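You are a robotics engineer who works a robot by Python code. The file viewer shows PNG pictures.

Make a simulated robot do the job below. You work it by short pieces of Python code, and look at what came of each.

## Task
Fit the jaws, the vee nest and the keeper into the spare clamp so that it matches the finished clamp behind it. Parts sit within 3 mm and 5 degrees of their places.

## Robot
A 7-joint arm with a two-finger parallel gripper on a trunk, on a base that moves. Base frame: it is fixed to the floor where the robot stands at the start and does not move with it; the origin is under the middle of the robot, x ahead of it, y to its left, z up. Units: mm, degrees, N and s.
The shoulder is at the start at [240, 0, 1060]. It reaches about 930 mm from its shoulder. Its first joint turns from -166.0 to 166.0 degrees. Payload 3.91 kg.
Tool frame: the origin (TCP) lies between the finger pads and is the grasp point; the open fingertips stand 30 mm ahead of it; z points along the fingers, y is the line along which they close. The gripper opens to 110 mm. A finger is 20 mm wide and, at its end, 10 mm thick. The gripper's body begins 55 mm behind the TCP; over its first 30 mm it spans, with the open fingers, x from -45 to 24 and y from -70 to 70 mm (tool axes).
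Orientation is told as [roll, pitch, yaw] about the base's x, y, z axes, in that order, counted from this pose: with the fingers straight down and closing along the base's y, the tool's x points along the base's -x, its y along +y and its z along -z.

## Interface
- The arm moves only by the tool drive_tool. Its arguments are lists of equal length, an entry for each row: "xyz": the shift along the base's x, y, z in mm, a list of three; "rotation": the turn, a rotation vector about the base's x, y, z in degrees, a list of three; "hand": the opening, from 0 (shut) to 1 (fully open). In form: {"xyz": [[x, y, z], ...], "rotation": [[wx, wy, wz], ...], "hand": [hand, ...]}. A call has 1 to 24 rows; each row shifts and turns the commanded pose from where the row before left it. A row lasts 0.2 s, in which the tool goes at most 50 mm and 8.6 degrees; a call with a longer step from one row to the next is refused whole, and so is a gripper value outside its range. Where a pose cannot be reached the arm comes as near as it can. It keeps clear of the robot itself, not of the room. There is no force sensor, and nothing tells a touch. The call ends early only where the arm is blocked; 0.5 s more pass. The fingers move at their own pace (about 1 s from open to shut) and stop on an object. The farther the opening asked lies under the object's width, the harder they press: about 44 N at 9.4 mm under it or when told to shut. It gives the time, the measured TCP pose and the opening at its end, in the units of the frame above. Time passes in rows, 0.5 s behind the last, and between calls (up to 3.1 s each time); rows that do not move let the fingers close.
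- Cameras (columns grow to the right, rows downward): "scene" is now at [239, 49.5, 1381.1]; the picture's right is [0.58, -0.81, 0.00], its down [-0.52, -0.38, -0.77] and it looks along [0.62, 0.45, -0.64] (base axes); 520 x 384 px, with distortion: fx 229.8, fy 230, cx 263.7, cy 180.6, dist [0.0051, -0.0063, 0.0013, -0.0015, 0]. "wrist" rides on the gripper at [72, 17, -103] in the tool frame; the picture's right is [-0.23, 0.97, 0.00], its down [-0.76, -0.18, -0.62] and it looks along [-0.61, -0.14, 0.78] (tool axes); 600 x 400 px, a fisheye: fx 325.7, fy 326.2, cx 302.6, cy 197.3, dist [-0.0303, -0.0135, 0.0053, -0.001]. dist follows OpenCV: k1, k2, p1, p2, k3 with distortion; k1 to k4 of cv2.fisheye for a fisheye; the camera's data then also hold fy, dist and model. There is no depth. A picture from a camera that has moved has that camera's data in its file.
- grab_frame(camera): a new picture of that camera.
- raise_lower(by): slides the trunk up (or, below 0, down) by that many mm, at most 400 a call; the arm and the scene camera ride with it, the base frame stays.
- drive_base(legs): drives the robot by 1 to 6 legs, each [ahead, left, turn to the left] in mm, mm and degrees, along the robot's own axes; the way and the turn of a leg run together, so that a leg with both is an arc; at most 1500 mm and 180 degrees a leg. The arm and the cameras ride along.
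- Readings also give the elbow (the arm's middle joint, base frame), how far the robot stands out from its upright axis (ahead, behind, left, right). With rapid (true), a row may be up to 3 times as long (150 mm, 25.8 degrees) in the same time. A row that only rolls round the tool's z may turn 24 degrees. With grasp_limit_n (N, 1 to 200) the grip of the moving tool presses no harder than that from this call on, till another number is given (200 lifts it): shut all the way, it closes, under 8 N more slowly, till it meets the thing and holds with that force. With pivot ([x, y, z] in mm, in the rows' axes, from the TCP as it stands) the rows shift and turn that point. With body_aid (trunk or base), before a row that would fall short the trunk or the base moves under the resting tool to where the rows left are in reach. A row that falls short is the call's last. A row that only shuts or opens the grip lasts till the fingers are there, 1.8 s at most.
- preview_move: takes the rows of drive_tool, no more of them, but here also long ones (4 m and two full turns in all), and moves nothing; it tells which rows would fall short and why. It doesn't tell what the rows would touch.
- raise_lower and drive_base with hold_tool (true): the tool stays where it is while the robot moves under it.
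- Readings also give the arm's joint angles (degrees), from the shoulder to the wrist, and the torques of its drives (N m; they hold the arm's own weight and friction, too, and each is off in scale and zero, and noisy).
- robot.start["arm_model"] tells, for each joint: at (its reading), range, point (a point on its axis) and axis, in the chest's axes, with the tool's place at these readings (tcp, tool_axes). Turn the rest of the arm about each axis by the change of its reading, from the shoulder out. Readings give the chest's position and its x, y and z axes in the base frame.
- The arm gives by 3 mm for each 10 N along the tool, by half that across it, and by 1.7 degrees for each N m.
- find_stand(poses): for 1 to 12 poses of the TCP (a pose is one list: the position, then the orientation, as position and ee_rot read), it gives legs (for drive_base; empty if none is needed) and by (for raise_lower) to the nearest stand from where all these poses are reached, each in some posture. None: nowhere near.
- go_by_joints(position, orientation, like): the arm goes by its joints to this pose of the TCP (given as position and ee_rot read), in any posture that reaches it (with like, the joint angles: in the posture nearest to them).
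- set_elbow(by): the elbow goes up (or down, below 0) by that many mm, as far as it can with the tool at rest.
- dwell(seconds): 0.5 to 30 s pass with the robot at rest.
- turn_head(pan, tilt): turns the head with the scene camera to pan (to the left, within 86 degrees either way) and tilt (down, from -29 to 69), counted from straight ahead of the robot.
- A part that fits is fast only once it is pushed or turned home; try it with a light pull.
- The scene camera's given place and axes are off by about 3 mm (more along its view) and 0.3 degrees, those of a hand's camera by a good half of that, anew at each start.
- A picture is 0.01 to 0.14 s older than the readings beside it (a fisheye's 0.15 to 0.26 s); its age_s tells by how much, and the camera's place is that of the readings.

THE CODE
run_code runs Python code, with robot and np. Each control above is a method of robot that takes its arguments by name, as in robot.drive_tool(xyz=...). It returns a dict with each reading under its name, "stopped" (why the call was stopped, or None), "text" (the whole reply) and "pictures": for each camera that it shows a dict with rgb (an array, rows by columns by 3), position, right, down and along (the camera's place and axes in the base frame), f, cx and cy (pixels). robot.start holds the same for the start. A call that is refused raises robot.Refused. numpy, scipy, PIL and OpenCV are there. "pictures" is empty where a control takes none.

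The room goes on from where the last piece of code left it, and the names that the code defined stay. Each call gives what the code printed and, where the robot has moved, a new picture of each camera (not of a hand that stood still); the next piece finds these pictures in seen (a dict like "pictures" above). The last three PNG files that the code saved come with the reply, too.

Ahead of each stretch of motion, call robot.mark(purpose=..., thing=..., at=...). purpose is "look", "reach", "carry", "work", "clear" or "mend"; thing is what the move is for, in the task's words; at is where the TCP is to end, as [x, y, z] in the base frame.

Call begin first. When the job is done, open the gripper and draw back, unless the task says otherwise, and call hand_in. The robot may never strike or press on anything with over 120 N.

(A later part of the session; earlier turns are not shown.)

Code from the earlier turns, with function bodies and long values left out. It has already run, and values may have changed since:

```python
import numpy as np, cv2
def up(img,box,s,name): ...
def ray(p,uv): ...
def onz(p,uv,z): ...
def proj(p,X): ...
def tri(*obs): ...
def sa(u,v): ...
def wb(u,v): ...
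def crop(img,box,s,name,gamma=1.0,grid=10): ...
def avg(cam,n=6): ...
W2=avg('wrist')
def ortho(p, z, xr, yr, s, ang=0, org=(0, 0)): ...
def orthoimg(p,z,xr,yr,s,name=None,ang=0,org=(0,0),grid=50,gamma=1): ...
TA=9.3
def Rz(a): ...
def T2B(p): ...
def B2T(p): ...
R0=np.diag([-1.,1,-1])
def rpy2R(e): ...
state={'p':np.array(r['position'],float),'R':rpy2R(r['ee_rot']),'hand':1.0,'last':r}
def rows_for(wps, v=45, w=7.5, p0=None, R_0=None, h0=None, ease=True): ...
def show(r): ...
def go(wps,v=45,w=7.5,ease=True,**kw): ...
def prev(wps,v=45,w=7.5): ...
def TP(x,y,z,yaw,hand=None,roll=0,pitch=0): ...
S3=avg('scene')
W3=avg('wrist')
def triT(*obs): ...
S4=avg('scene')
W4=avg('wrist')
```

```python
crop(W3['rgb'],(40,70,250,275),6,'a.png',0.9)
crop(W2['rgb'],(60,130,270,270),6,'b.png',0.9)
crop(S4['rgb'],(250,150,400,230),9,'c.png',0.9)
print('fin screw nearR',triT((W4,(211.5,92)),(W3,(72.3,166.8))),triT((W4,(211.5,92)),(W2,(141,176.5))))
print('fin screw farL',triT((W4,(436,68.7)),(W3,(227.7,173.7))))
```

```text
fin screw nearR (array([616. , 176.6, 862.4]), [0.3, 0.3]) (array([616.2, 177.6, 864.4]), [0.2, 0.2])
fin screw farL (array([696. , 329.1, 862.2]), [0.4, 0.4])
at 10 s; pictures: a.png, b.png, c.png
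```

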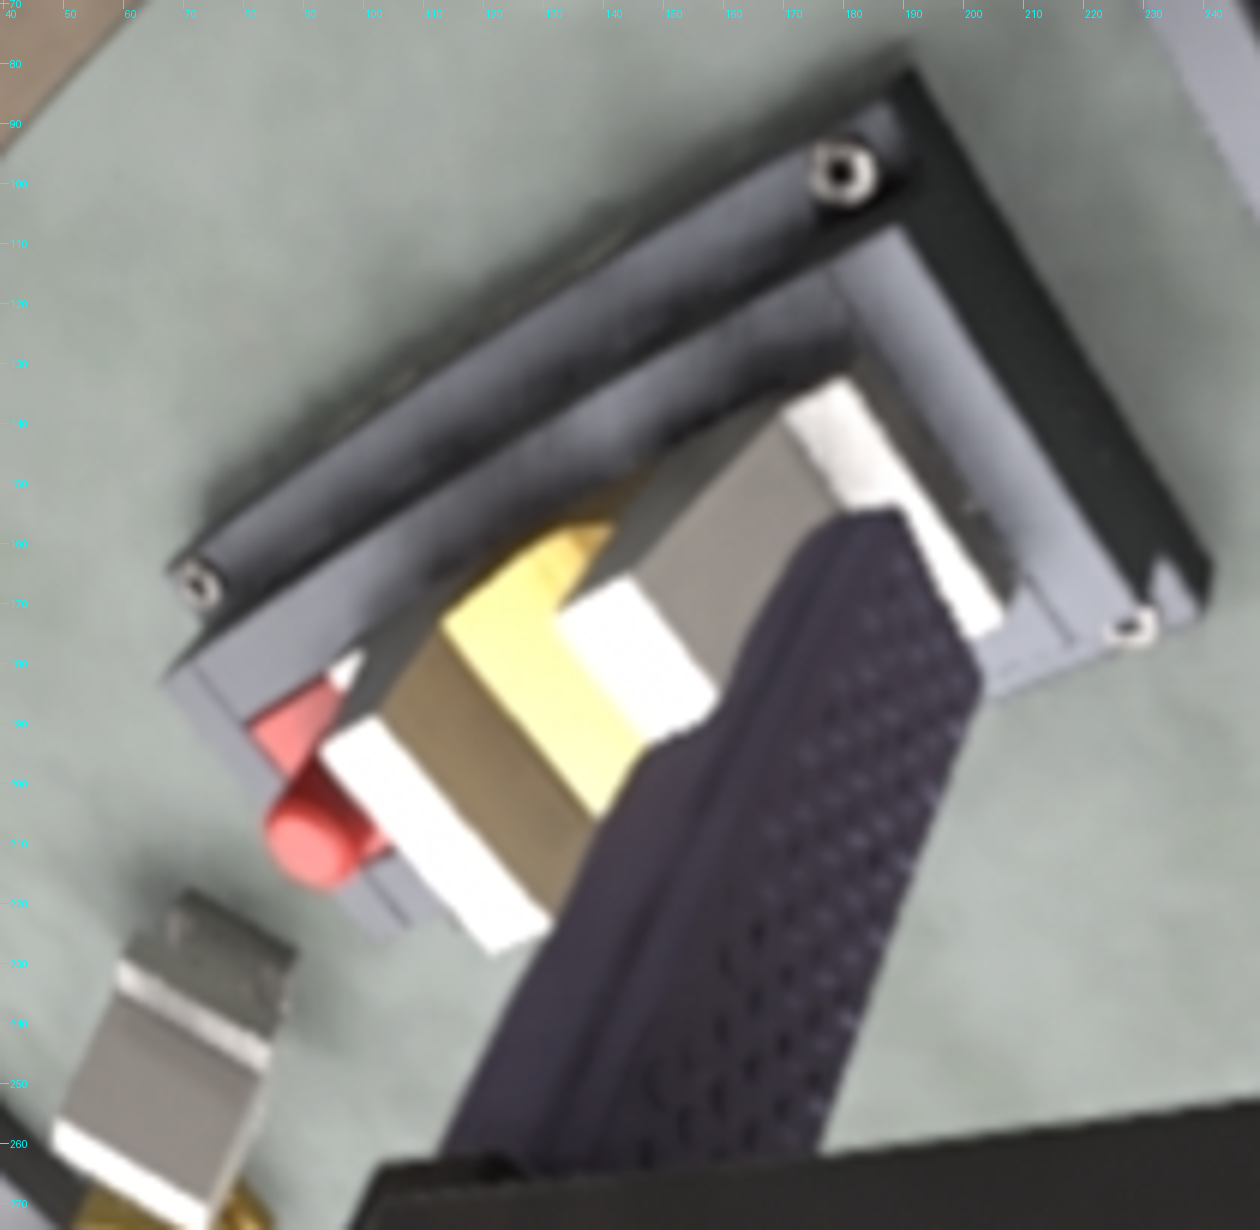

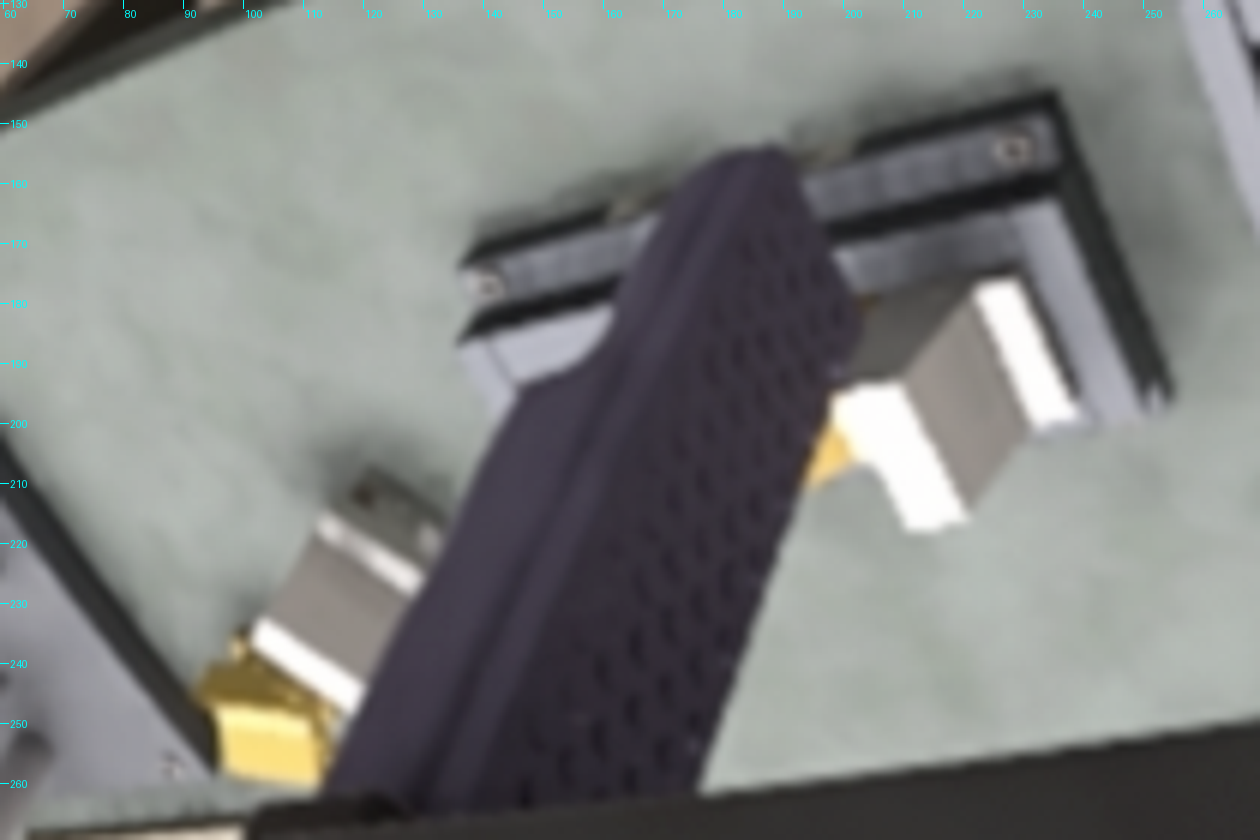

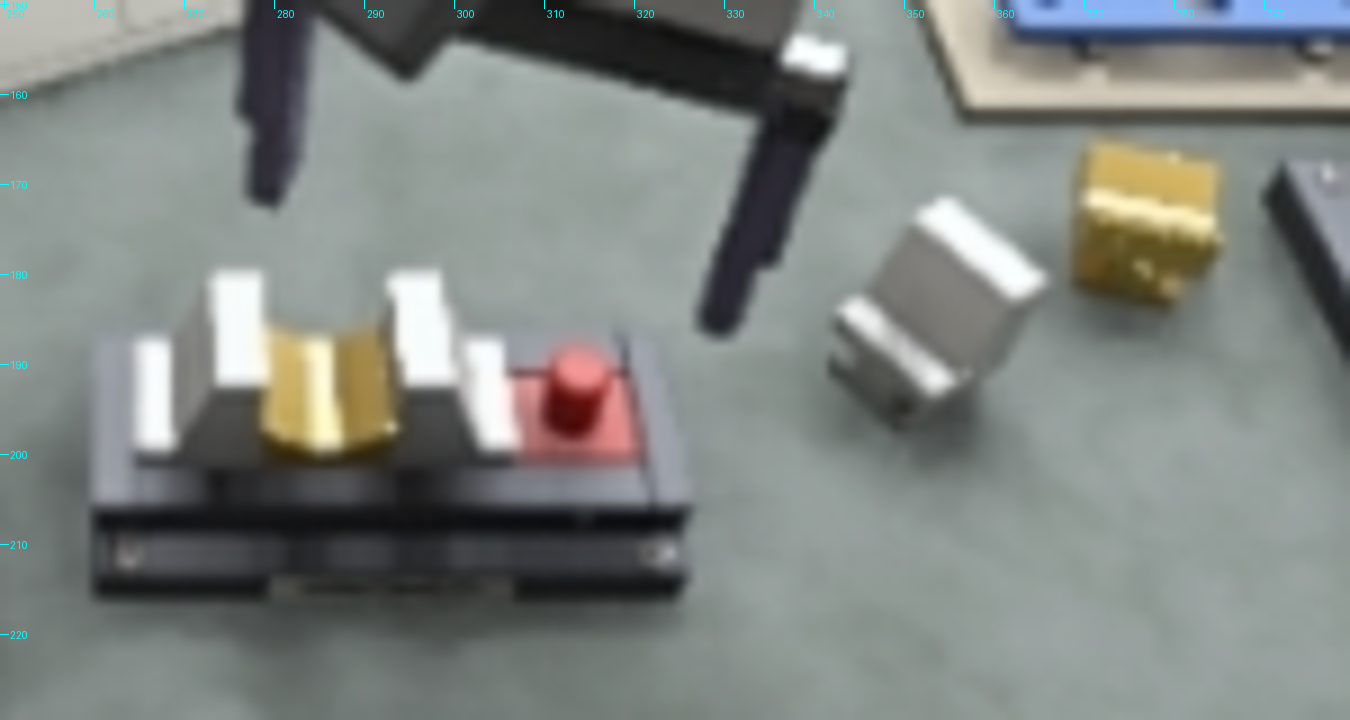

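```python
F={
'A top near in':[(W4,(369.5,40.2)),(W3,(131.5,171.8))],
'A top near out':[(W4,(391,28.3)),(W3,(144,165.3)),(W2,(208.5,193.5))],
'A top far out':[(W4,(422.3,86.2)),(W2,(221,216))],
'A top far in':[(W4,(403,97)),(W2,(211,218.5))],
'A step near in':[(W4,(394,13)),(W3,(169.5,137.5)),(W2,(221.5,177))],
'A step near out':[(W4,(406.7,6.2)),(W3,(180.3,132.3)),(W2,(228.7,175.7))],
'A step far out':[(W4,(434,56.5)),(W3,(207,173)),(W2,(239.3,199))],
'B top near in':[(W4,(312.3,74.5)),(W3,(102,188.7))],
'B top near out':[(W4,(292.3,87.3)),(W3,(92.5,194.3))],
'B top far in':[(W4,(350,126.5)),(W3,(131.5,224))],
'B top far out':[(W4,(330.5,138.7)),(W3,(121,228.7))],
'B step near in':[(W4,(278.7,82)),(W3,(100,177.5))],
'keeper near R':[(W4,(230,119.5)),(W3,(80.7,191.3))],
'knob top':[(W4,(260,135.3)),(W3,(89,211.5))],
'top near R':[(W4,(205,113)),(W3,(66.5,183)),(W2,(135.7,187))],
'nest near R':[(W4,(312,64.5)),(W3,(112.7,173.3))],
}
for k,v in F.items(): print(k,triT(*v))
J={'top L near':[(W3,(48,258)),(W2,(102,233.5)),(W4,(180.5,241.5))],
'top R far':[(W4,(203.5,258.5)),(S4,(354.5,171.5))],
'step R near':[(W4,(217.7,210)),(W3,(85,245)),(S4,(344.3,182.3))],
}
for k,v in J.items(): print(k,triT(*v))
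for uv in [(354.5,171.5),(366,180.3),(362.3,183),(351.3,174)]: print(B2T(onz(S4,uv,912)).round(1))
```

```text
A top near in (array([636.4, 290.7, 915.5]), [0.1, 0.1])
A top near out (array([636.2, 304.2, 917.5]), [0.5, 1.4, 1.6])
A top far out (array([675.6, 304.3, 918.2]), [0.3, 0.3])
A top far in (array([674.1, 290.5, 921.5]), [0.4, 0.4])
A step near in (array([636. , 315.9, 886.5]), [0.4, 0.9, 1.2])
A step near out (array([636.4, 326. , 886. ]), [0.3, 1.0, 1.2])
A step far out (array([676.1, 326.4, 886.9]), [0.6, 0.6, 0.8])
B top near in (array([636.4, 253.1, 915.7]), [0.2, 0.2])
B top near out (array([636.1, 239.6, 916.3]), [0.1, 0.1])
B top far in (array([676.2, 253.6, 916.4]), [0.2, 0.2])
B top far out (array([676.1, 239.5, 917.2]), [0.1, 0.1])
B step near in (array([635.7, 228. , 886.5]), [0.1, 0.1])
keeper near R (array([639.8, 179.2, 876.4]), [0.1, 0.1])
knob top (array([654.8, 198.9, 900.5]), [0.3, 0.3])
top near R (array([624. , 168.1, 876.7]), [0.3, 0.7, 0.7])
nest near R (array([636.1, 253.7, 895.4]), [0.0, 0.0])
top L near (array([677.9,  80.5, 912.8]), [3.1, 7.3, 10.1])
top R far (array([712.9,  88.1, 914.8]), [1.5, 1.5])
step R near (array([701.3, 110. , 877.6]), [3.1, 2.6, 5.4])
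[717.6  85.4 912. ]
[685.   63.4 912. ]
[675.4  76.  912. ]
[708.1  96.7 912. ]
at 10 s; pictures: none, as the robot has not moved
```

```python
robot.mark(purpose="reach",thing="first jaw",at=T2B([692,86,899]).tolist())
r=go([TP(682,101,962,-56,0.65)])
S5=avg('scene');W5=avg('wrist')
crop(W5['rgb'],(0,0,600,270),3,'b.png',0.8,20)
crop(W5['rgb'],(220,30,390,200),7,'a.png',0.8,10)
```

```text
t 11.5 pos [655.8, 211.6, 960.5] T [681.4 102.8 960.5] rot [-0.2, 0.0, -46.7] w 72.3 stopped None
  err(T) meas-cmd [-0.62  1.84 -1.5 ] joints [83.3, 98.4, -80.1, 106.3, -79.1, 97.2, -99.7] elbowT [ 345.  -12. 1115.] tq [0.36, 15.11, 8.95, -0.88, -0.14, -0.23, 0.04]
at 11 s; pictures: scene, wrist, b.png, a.png
```

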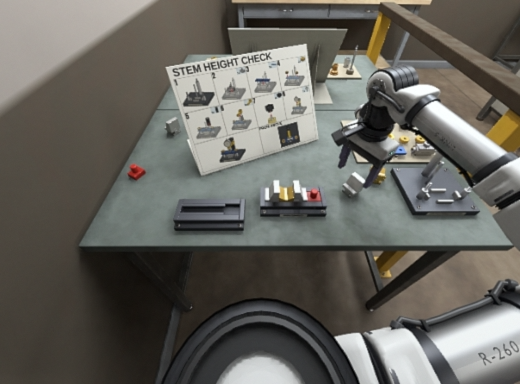

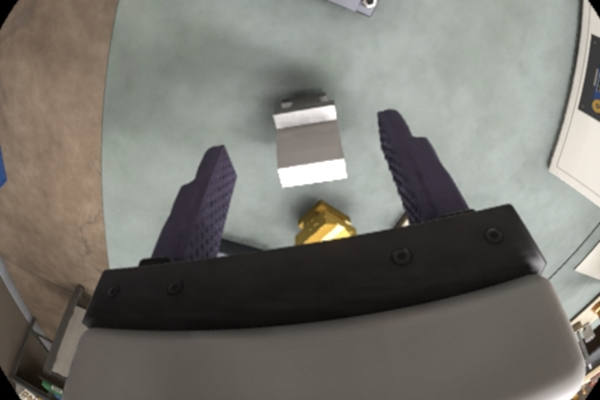

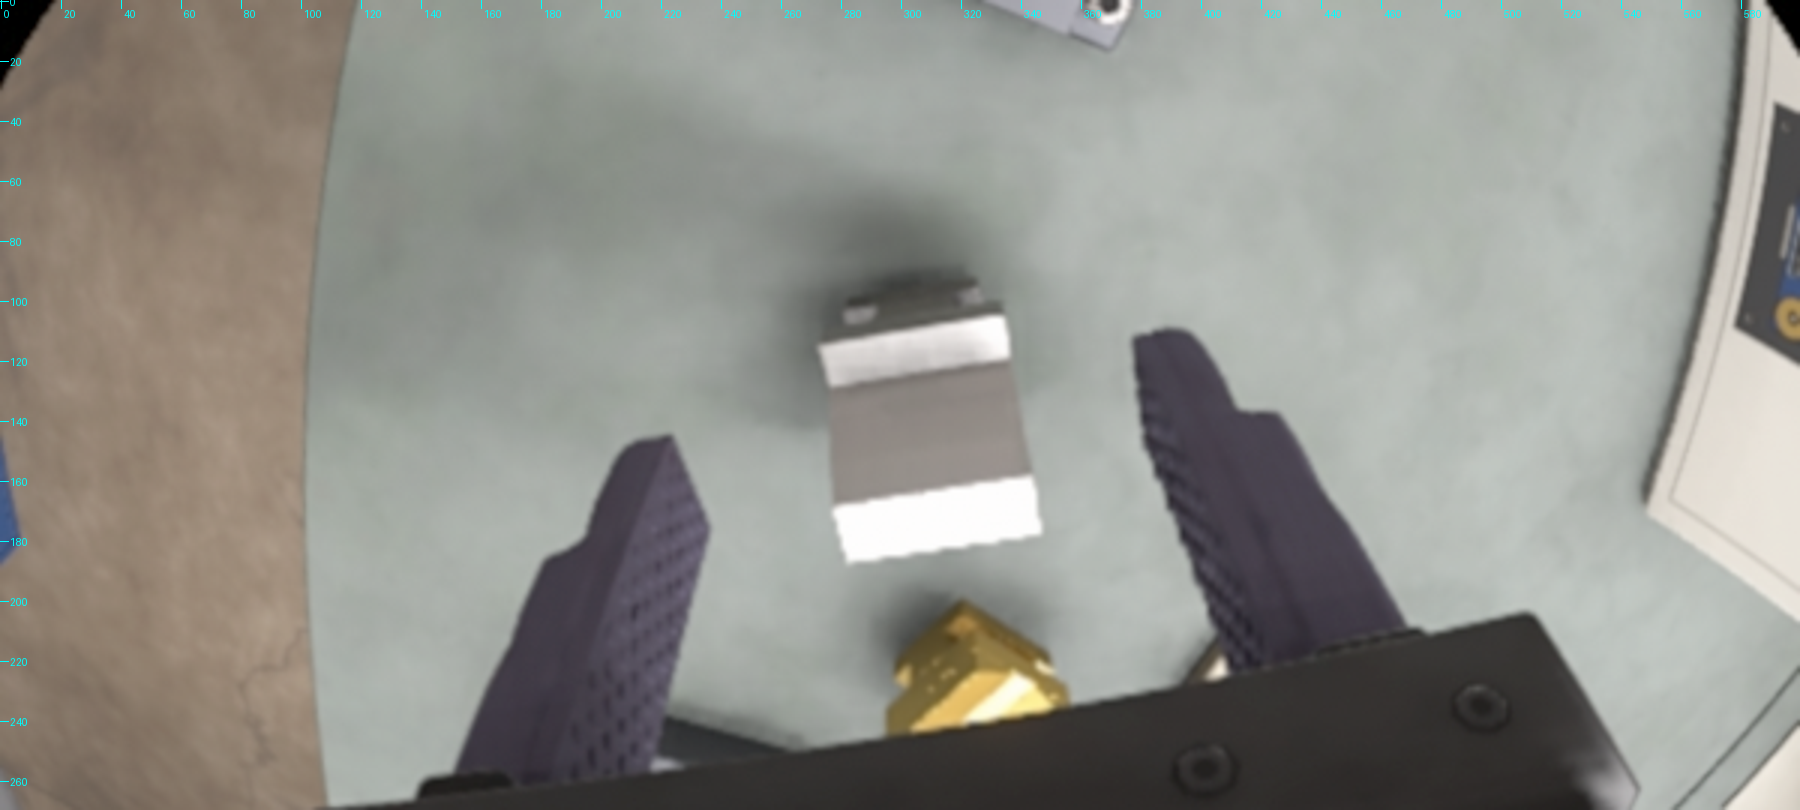

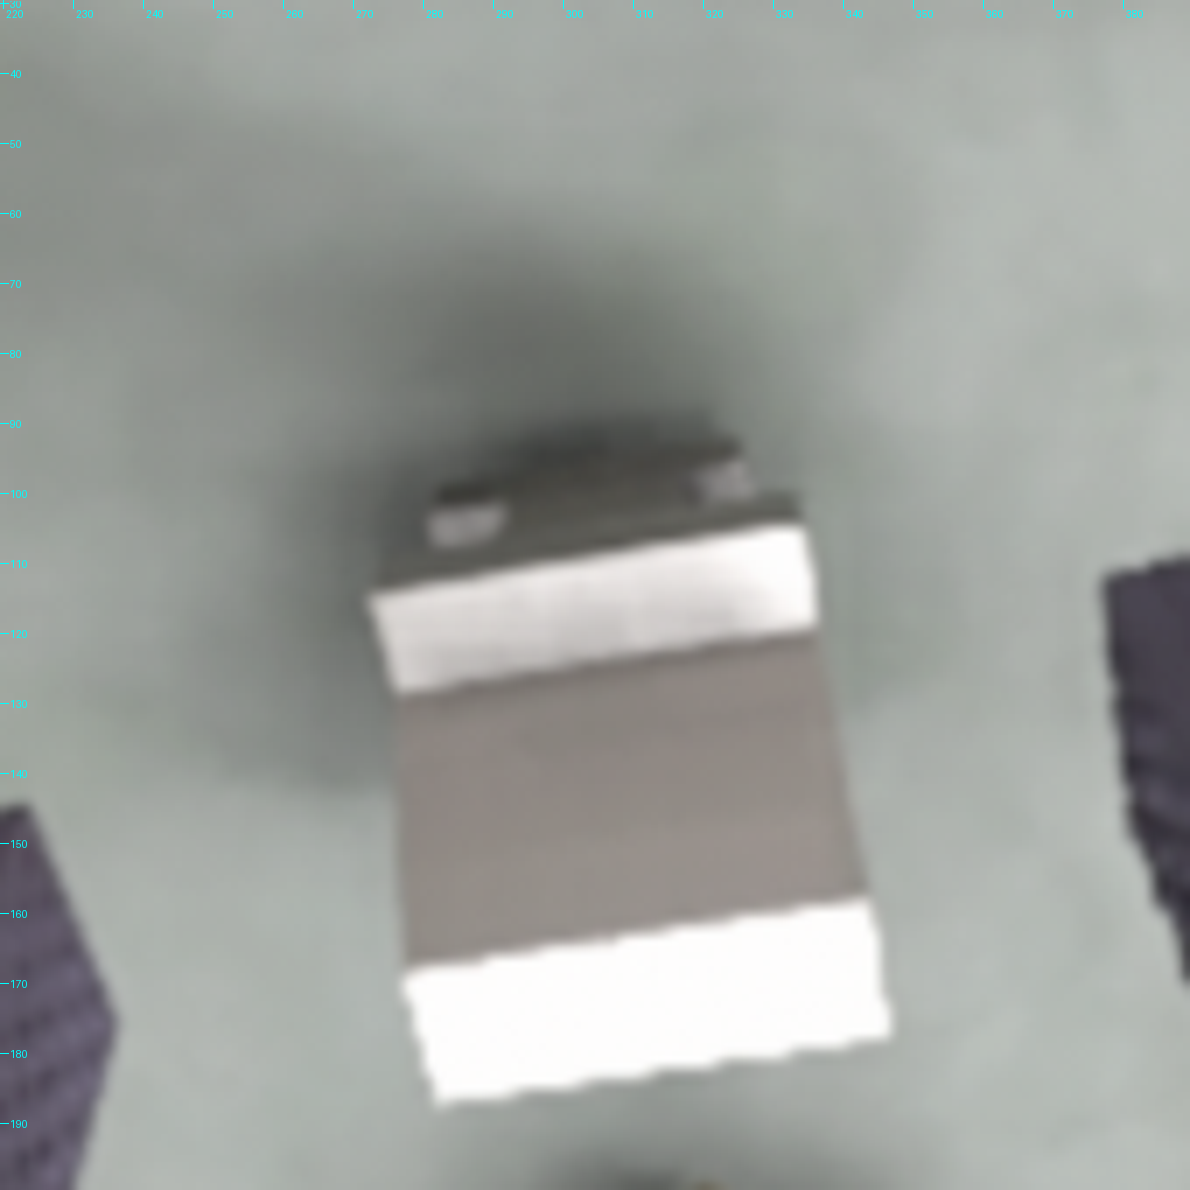

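```python
from scipy.optimize import least_squares
def place(pose,pts):  # table-frame pose x,y,z,az -> base points
    x,y,z,a=pose[:4]
    return T2B(np.array(pts,float).reshape(-1,3)@Rz(a).T+[x,y,z])
def fitpose(obs,x0,fix={}):
    def full(x):
        x=np.array(x,float)
        for k,v in fix.items(): x[k]=v
        return x
    def f(x): return np.concatenate([(proj(p,place(full(x),pt))[0]-uv) for p,pt,uv in obs])
    s=least_squares(f,x0); print('pose',full(s.x).round(2),'rms',np.sqrt(np.mean(s.fun**2)).round(2),s.fun.round(1)); return full(s.x)
# jaw frame: +u to the step, v=left of u, w up from the shoulder plane
# camera looks along -u, so picture right = +v
obs5=[(W5,(18,-20,10),(272,114.5)),(W5,(18,20,10),(334.3,104.5)),(W5,(7.5,-20,10),(276,128.8)),(W5,(7.5,20,10),(336.3,118.8)),
(W5,(-4,-20,40),(277.3,168.5)),(W5,(-4,20,40),(343.5,157.8)),(W5,(-18,-20,40),(282,187.3)),(W5,(-18,20,40),(346.8,177.5))]
j1=fitpose(obs5,[690,89,870,124])
obs4=[(W4,(-4,-20,40),(180.5,241.5)),(W4,(-18,20,40),(203.5,258.5)),(W4,(18,20,10),(217.7,210)),(W4,(-4,20,40),(206,249))]
j1b=fitpose(obs5+obs4[1:],[690,89,870,124])
print('fin screw farR',triT((W4,(274.3,162.3)),(W5,(369,1.3))))
```

```text
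pose [708.59  43.   793.46 297.23] rms 25.69 [ 17.3  42.4  -2.4  48.6  11.8  18.5  -5.1  24.5   7.  -15.1 -10.7  -8.9
  -0.1 -48.8 -15.1 -43.7]
pose [699.29  67.09 841.62 293.24] rms 23.76 [ 12.2  45.1   1.9  53.5   7.1  19.    0.1  27.3   2.  -13.1  -3.1  -4.3
  -4.4 -50.7  -6.  -42.9   8.  -27.9 -12.3  21.2   0.5  -9.7]
fin screw farR (array([696.1, 175.5, 859.7]), [0.4, 0.4])
at 11 s; pictures: none, as the robot has not moved
```

```python
flip=lambda o:[(p,(a,-b,c),uv) for p,(a,b,c),uv in o]
obs5=flip(obs5);obs4=flip(obs4)
j1=fitpose(obs5,[690,89,870,124])
j1b=fitpose(obs5+obs4[1:],[690,89,870,124])
from PIL import ImageDraw
def overlay(p,box,s,segs,name,gamma=0.8,col=(0,255,0)):
    im=crop(p['rgb'],box,s,None,gamma); d=ImageDraw.Draw(im)
    for sg in segs:
        a,b=sg[0],sg[1]; c=sg[2] if len(sg)>2 else col
        q=proj(p,np.linspace(a,b,8)); q=(q-[box[0],box[1]]+.5)*s
        d.line([tuple(x) for x in q],fill=c,width=1)
    im.save(name)
def boxsegs(u0,u1,v0,v1,w0,w1):
    S=[]
    for w in {w0,w1}:
        c=[(u0,v0,w),(u1,v0,w),(u1,v1,w),(u0,v1,w)]
        S+=[(c[i],c[(i+1)%4]) for i in range(4)]
    if w0!=w1: S+=[((u,v,w0),(u,v,w1)) for u in(u0,u1) for v in(v0,v1)]
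    return S
def prism(prof,v):
    S=[]
    for i,(u,w) in enumerate(prof):
        u2,w2=prof[(i+1)%len(prof)]
        S+=[((u,v,w),(u2,v,w2)),((u,-v,w),(u2,-v,w2)),((u,v,w),(u,-v,w))]
    return S
JAW=prism([(-18,0),(18,0),(18,10),(7.5,10),(-4,40),(-18,40)],20)
FOOT=boxsegs(-18,18,-16,16,-16,-8)
def put(pose,S,c=(0,255,0)): return [(place(pose,a)[0],place(pose,b)[0],c) for a,b in S]
overlay(W5,(250,70,370,200),9,put(j1b,JAW)+put(j1b,FOOT,(255,0,0)),'a.png',0.6)
overlay(W3,(30,200,110,285),12,put(j1b,JAW)+put(j1b,FOOT,(255,0,0)),'b.png',0.6)
crop(W5['rgb'],(280,185,370,250),12,'c.png',0.7)
```

```text
pose [692.89  80.35 862.93 121.79] rms 0.26 [ 0.3  0.3 -0.  -0.4  0.   0.2  0.4 -0.  -0.5  0.1  0.2  0.2  0.1 -0.2
 -0.4 -0.2]
pose [693.13  80.05 862.09 121.93] rms 0.47 [ 0.6  0.3 -0.  -0.5  0.3  0.2  0.4 -0.1 -0.1 -0.1  0.2 -0.1  0.5 -0.5
 -0.3 -0.6 -0.9  0.  -1.1  0.6 -0.7  0.4]
at 11 s; pictures: a.png, b.png, c.png
```

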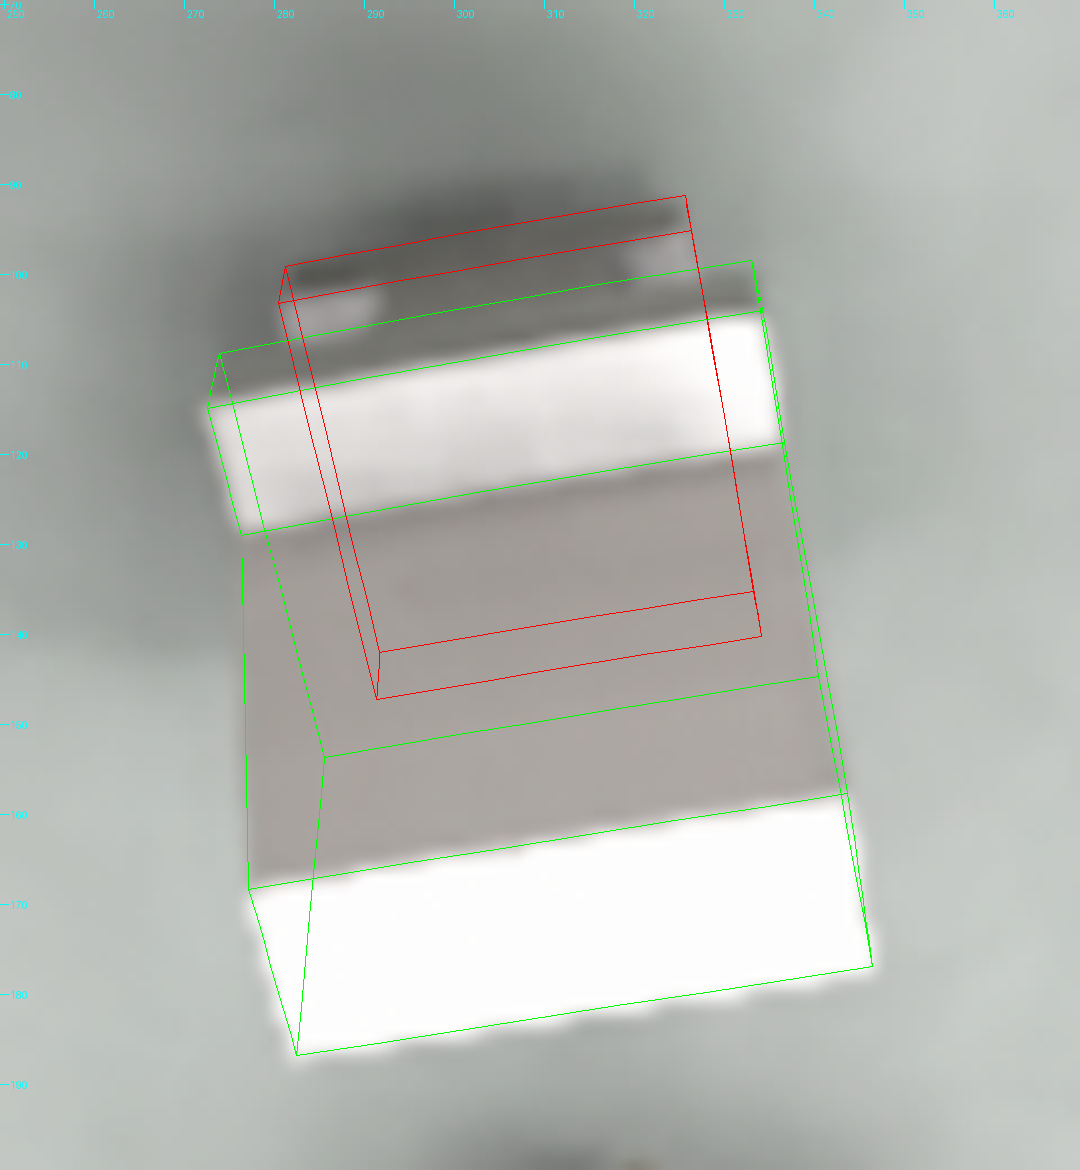

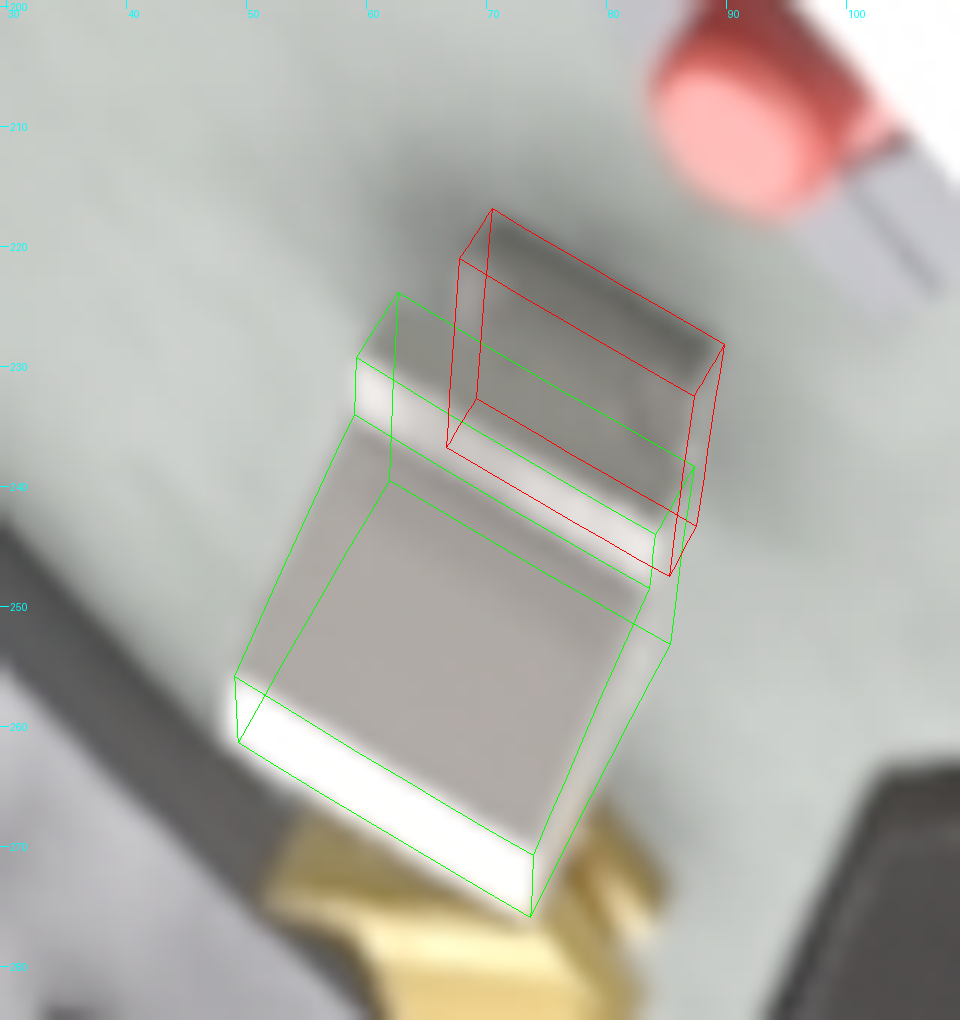

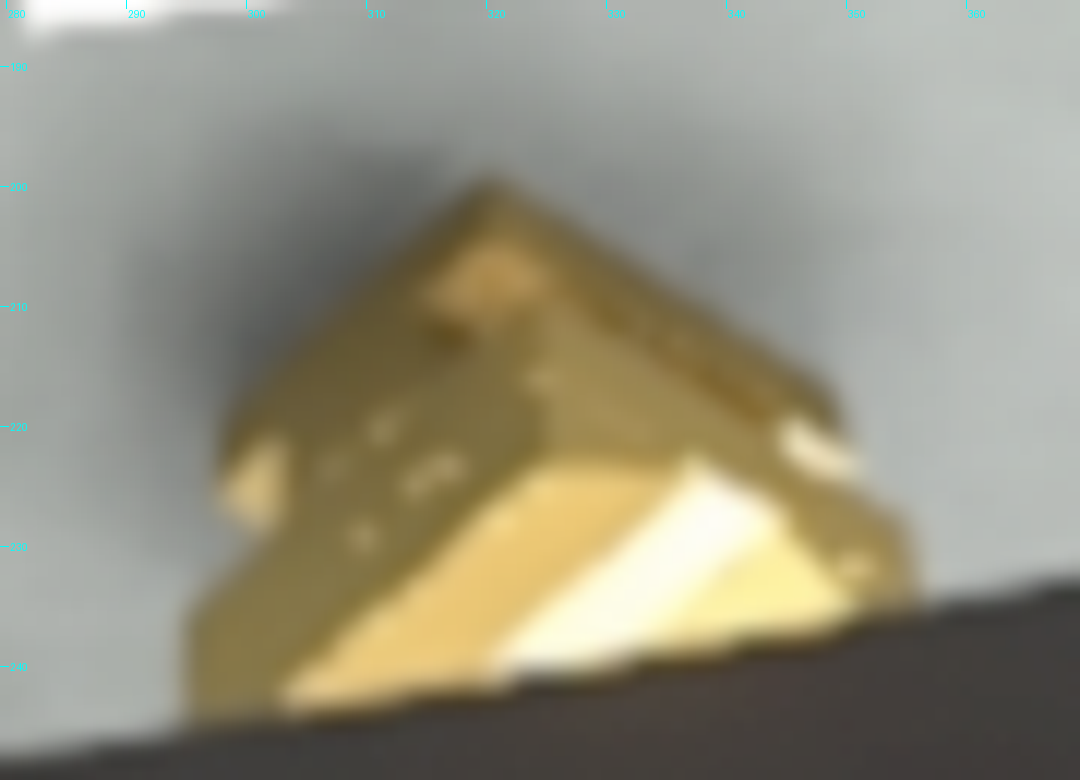

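```python
def sync():
    r=state['last']; state['p']=np.array(r['position'],float); state['R']=rpy2R(r['ee_rot'])
sync()
r=go([TP(695,77,935,-58.1,0.58),TP(696.2,75.1,896.5,-58.1,0.52)],v=25)
W6=avg('wrist')
overlay(W6,(220,70,420,290),5,put(j1b,JAW)+put(j1b,FOOT,(255,0,0)),'a.png',0.7)
```

```text
t 13.6 pos [676.3, 187.7, 898.0] T [697.7  75.9 898. ] rot [0.3, 0.3, -48.8] w 56.9 stopped None
  err(T) meas-cmd [1.54 0.84 1.5 ] joints [82.8, 93.8, -86.3, 102.6, -85.2, 92.6, -101.8] elbowT [ 345.  -13. 1085.] tq [0.04, 15.56, 9.14, -0.31, -0.11, -0.31, 0.09]
at 14 s; pictures: scene, wrist, a.png
```

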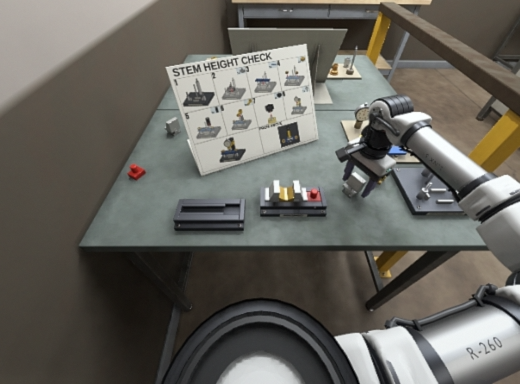

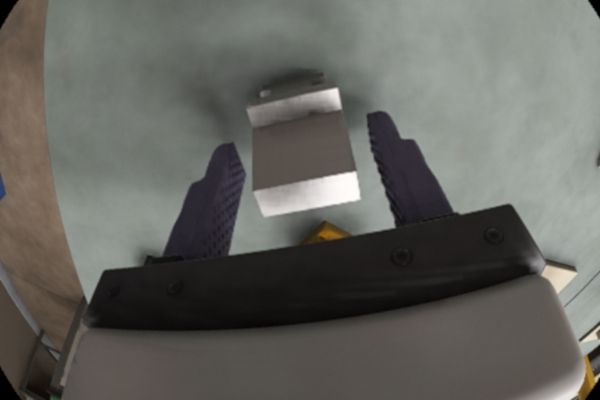

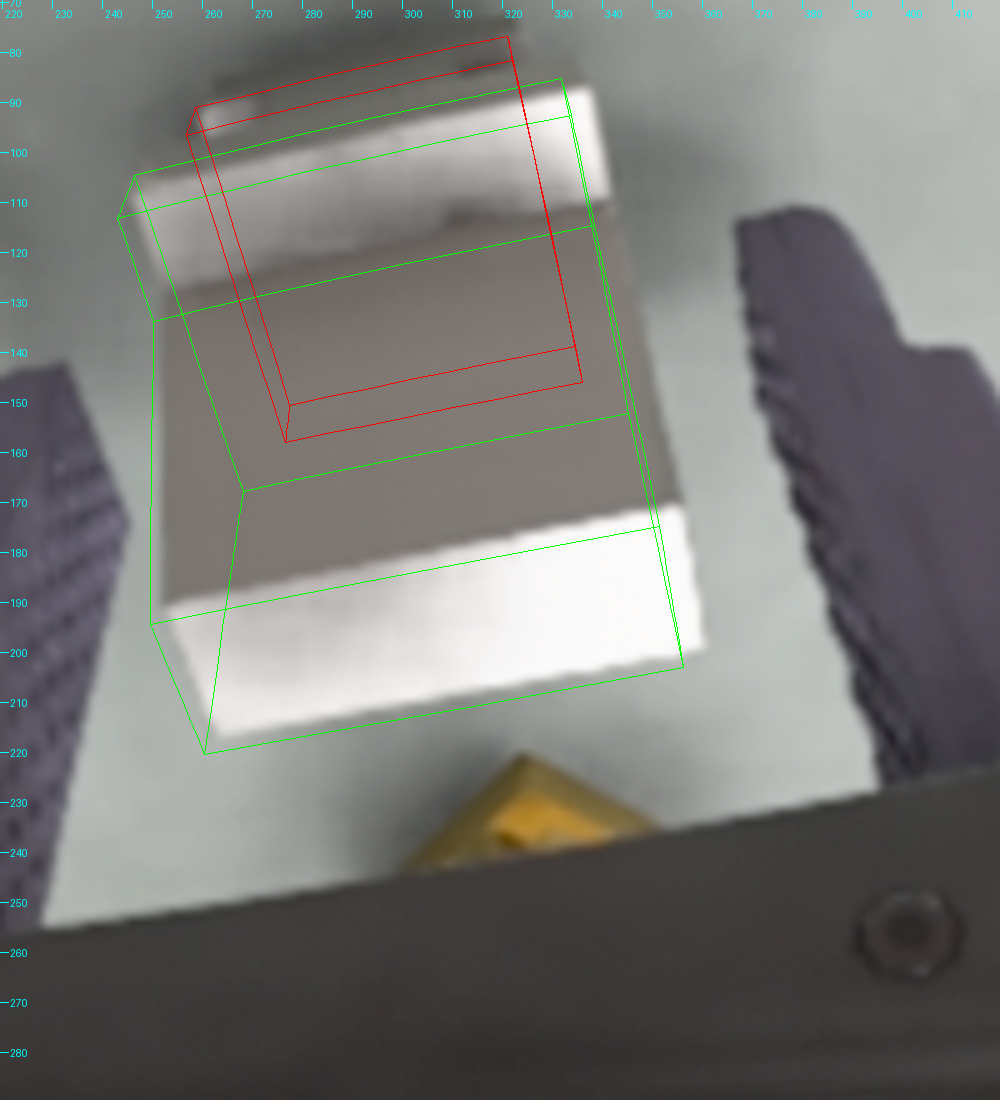

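```python
def toolpose(r): return np.array(r['position'],float), rpy2R(r['ee_rot']).as_matrix()@R0
def camtool(p,r):
    t,R=toolpose(r); q=dict(p)
    q['position']=R.T@(p['position']-t)
    for k in('right','down','along'): q[k]=R.T@p[k]
    return q
r6=r
C=camtool(W6,r6); print({k:C[k].round(4) for k in('position','right','down','along')})
crop(W6['rgb'],(235,60,375,225),8,'a.png',0.6)
print(W6['position'],r6['pictures']['wrist']['position'])
```

```text
{'position': array([  72.7301,   16.1567, -103.4374]), 'right': array([-2.278e-01,  9.737e-01,  2.000e-04]), 'down': array([-0.7618, -0.1781, -0.6228]), 'along': array([-0.6064, -0.1421,  0.7824])}
Traceback (most recent call last):
  File "code19", line 11, in <module>
    print(W6['position'],r6['pictures']['wrist']['position'])
                         ~~~~~~~~~~~~~~^^^^^^^^^
KeyError: 'wrist'
at 14 s; pictures: a.png
```

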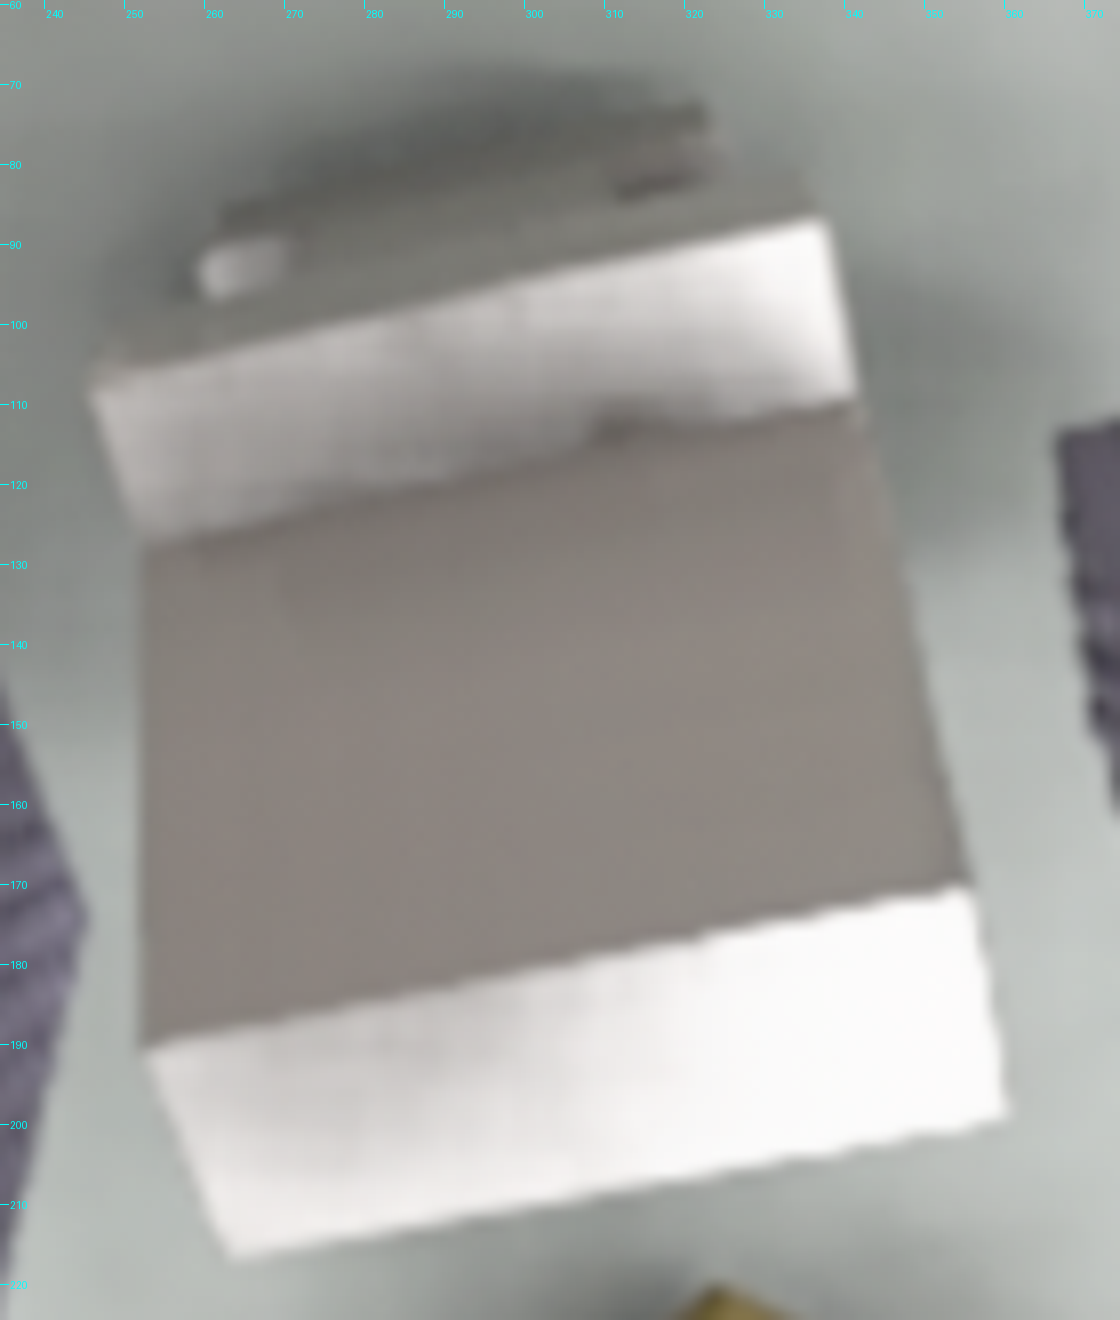

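```python
for i in range(3):
    g=robot.grab_frame(camera='wrist'); print([k for k in g.keys()], g['text'], g['pictures']['wrist']['position'], g['pictures']['wrist']['along'])
print(seen['wrist']['position'],W6['position'], r6['position'], r6['ee_rot'])
obs6=[(W6,(18,20,10),(245.3,107.8)),(W6,(18,-20,10),(337.6,86.5)),(W6,(7.5,20,10),(252,128)),(W6,(7.5,-20,10),(341.7,109)),
(W6,(-4,20,40),(252.3,190.3)),(W6,(-4,-20,40),(355.7,170)),(W6,(-18,20,40),(263,217)),(W6,(-18,-20,40),(360.3,199))]
j6=fitpose(obs6,[690,89,870,124])
```

```text
['stopped', 'text', 'taken', 'pictures'] taken [ 640.5  252.3 1001.9] [ 0.2929 -0.5441 -0.7863]
['stopped', 'text', 'taken', 'pictures'] taken [ 640.5  252.3 1001.9] [ 0.2929 -0.5441 -0.7863]
['stopped', 'text', 'taken', 'pictures'] taken [ 640.5  252.3 1001.9] [ 0.2929 -0.5441 -0.7863]
[ 640.5  252.3 1001.9] [ 640.5  252.3 1001.9] [676.3, 187.7, 898.0] [0.3, 0.3, -48.8]
pose [693.39  83.36 863.27 121.98] rms 0.35 [-0.3 -0.1 -0.1  0.3  0.3  0.8  0.3  0.3 -0.6 -0.4  0.3 -0.4 -0.2 -0.2
  0.4 -0.1]
at 14 s; pictures: none, as the robot has not moved
```

```python
def grip(h,**kw):
    r=robot.drive_tool(xyz=[[0,0,0]],rotation=[[0,0,0]],hand=[h],**kw); state.update(hand=h,last=r); show(r); return r
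r=grip(0.0)
W7=avg('wrist'); r7=r
crop(W7['rgb'],(215,60,395,235),7,'c.png',0.6)
orthoimg(W3,876.5,(560,670),(370,560),7,'a.png',TA,grid=10,gamma=0.8)
orthoimg(W4,876.5,(600,710),(160,350),7,'b.png',TA,grid=10,gamma=0.8)
```

```text
t 14.5 pos [676.3, 187.8, 897.9] T [697.8  76.  897.9] rot [0.2, 0.3, -48.8] w 39.8 stopped None
  err(T) meas-cmd [1.56 0.94 1.4 ] joints [82.8, 93.8, -86.3, 102.6, -85.2, 92.6, -101.8] elbowT [ 345.  -13. 1085.] tq [0.25, 15.93, 9.51, -0.18, -0.1, -0.17, 0.09]
at 15 s; pictures: scene, wrist, c.png, a.png, b.png
```

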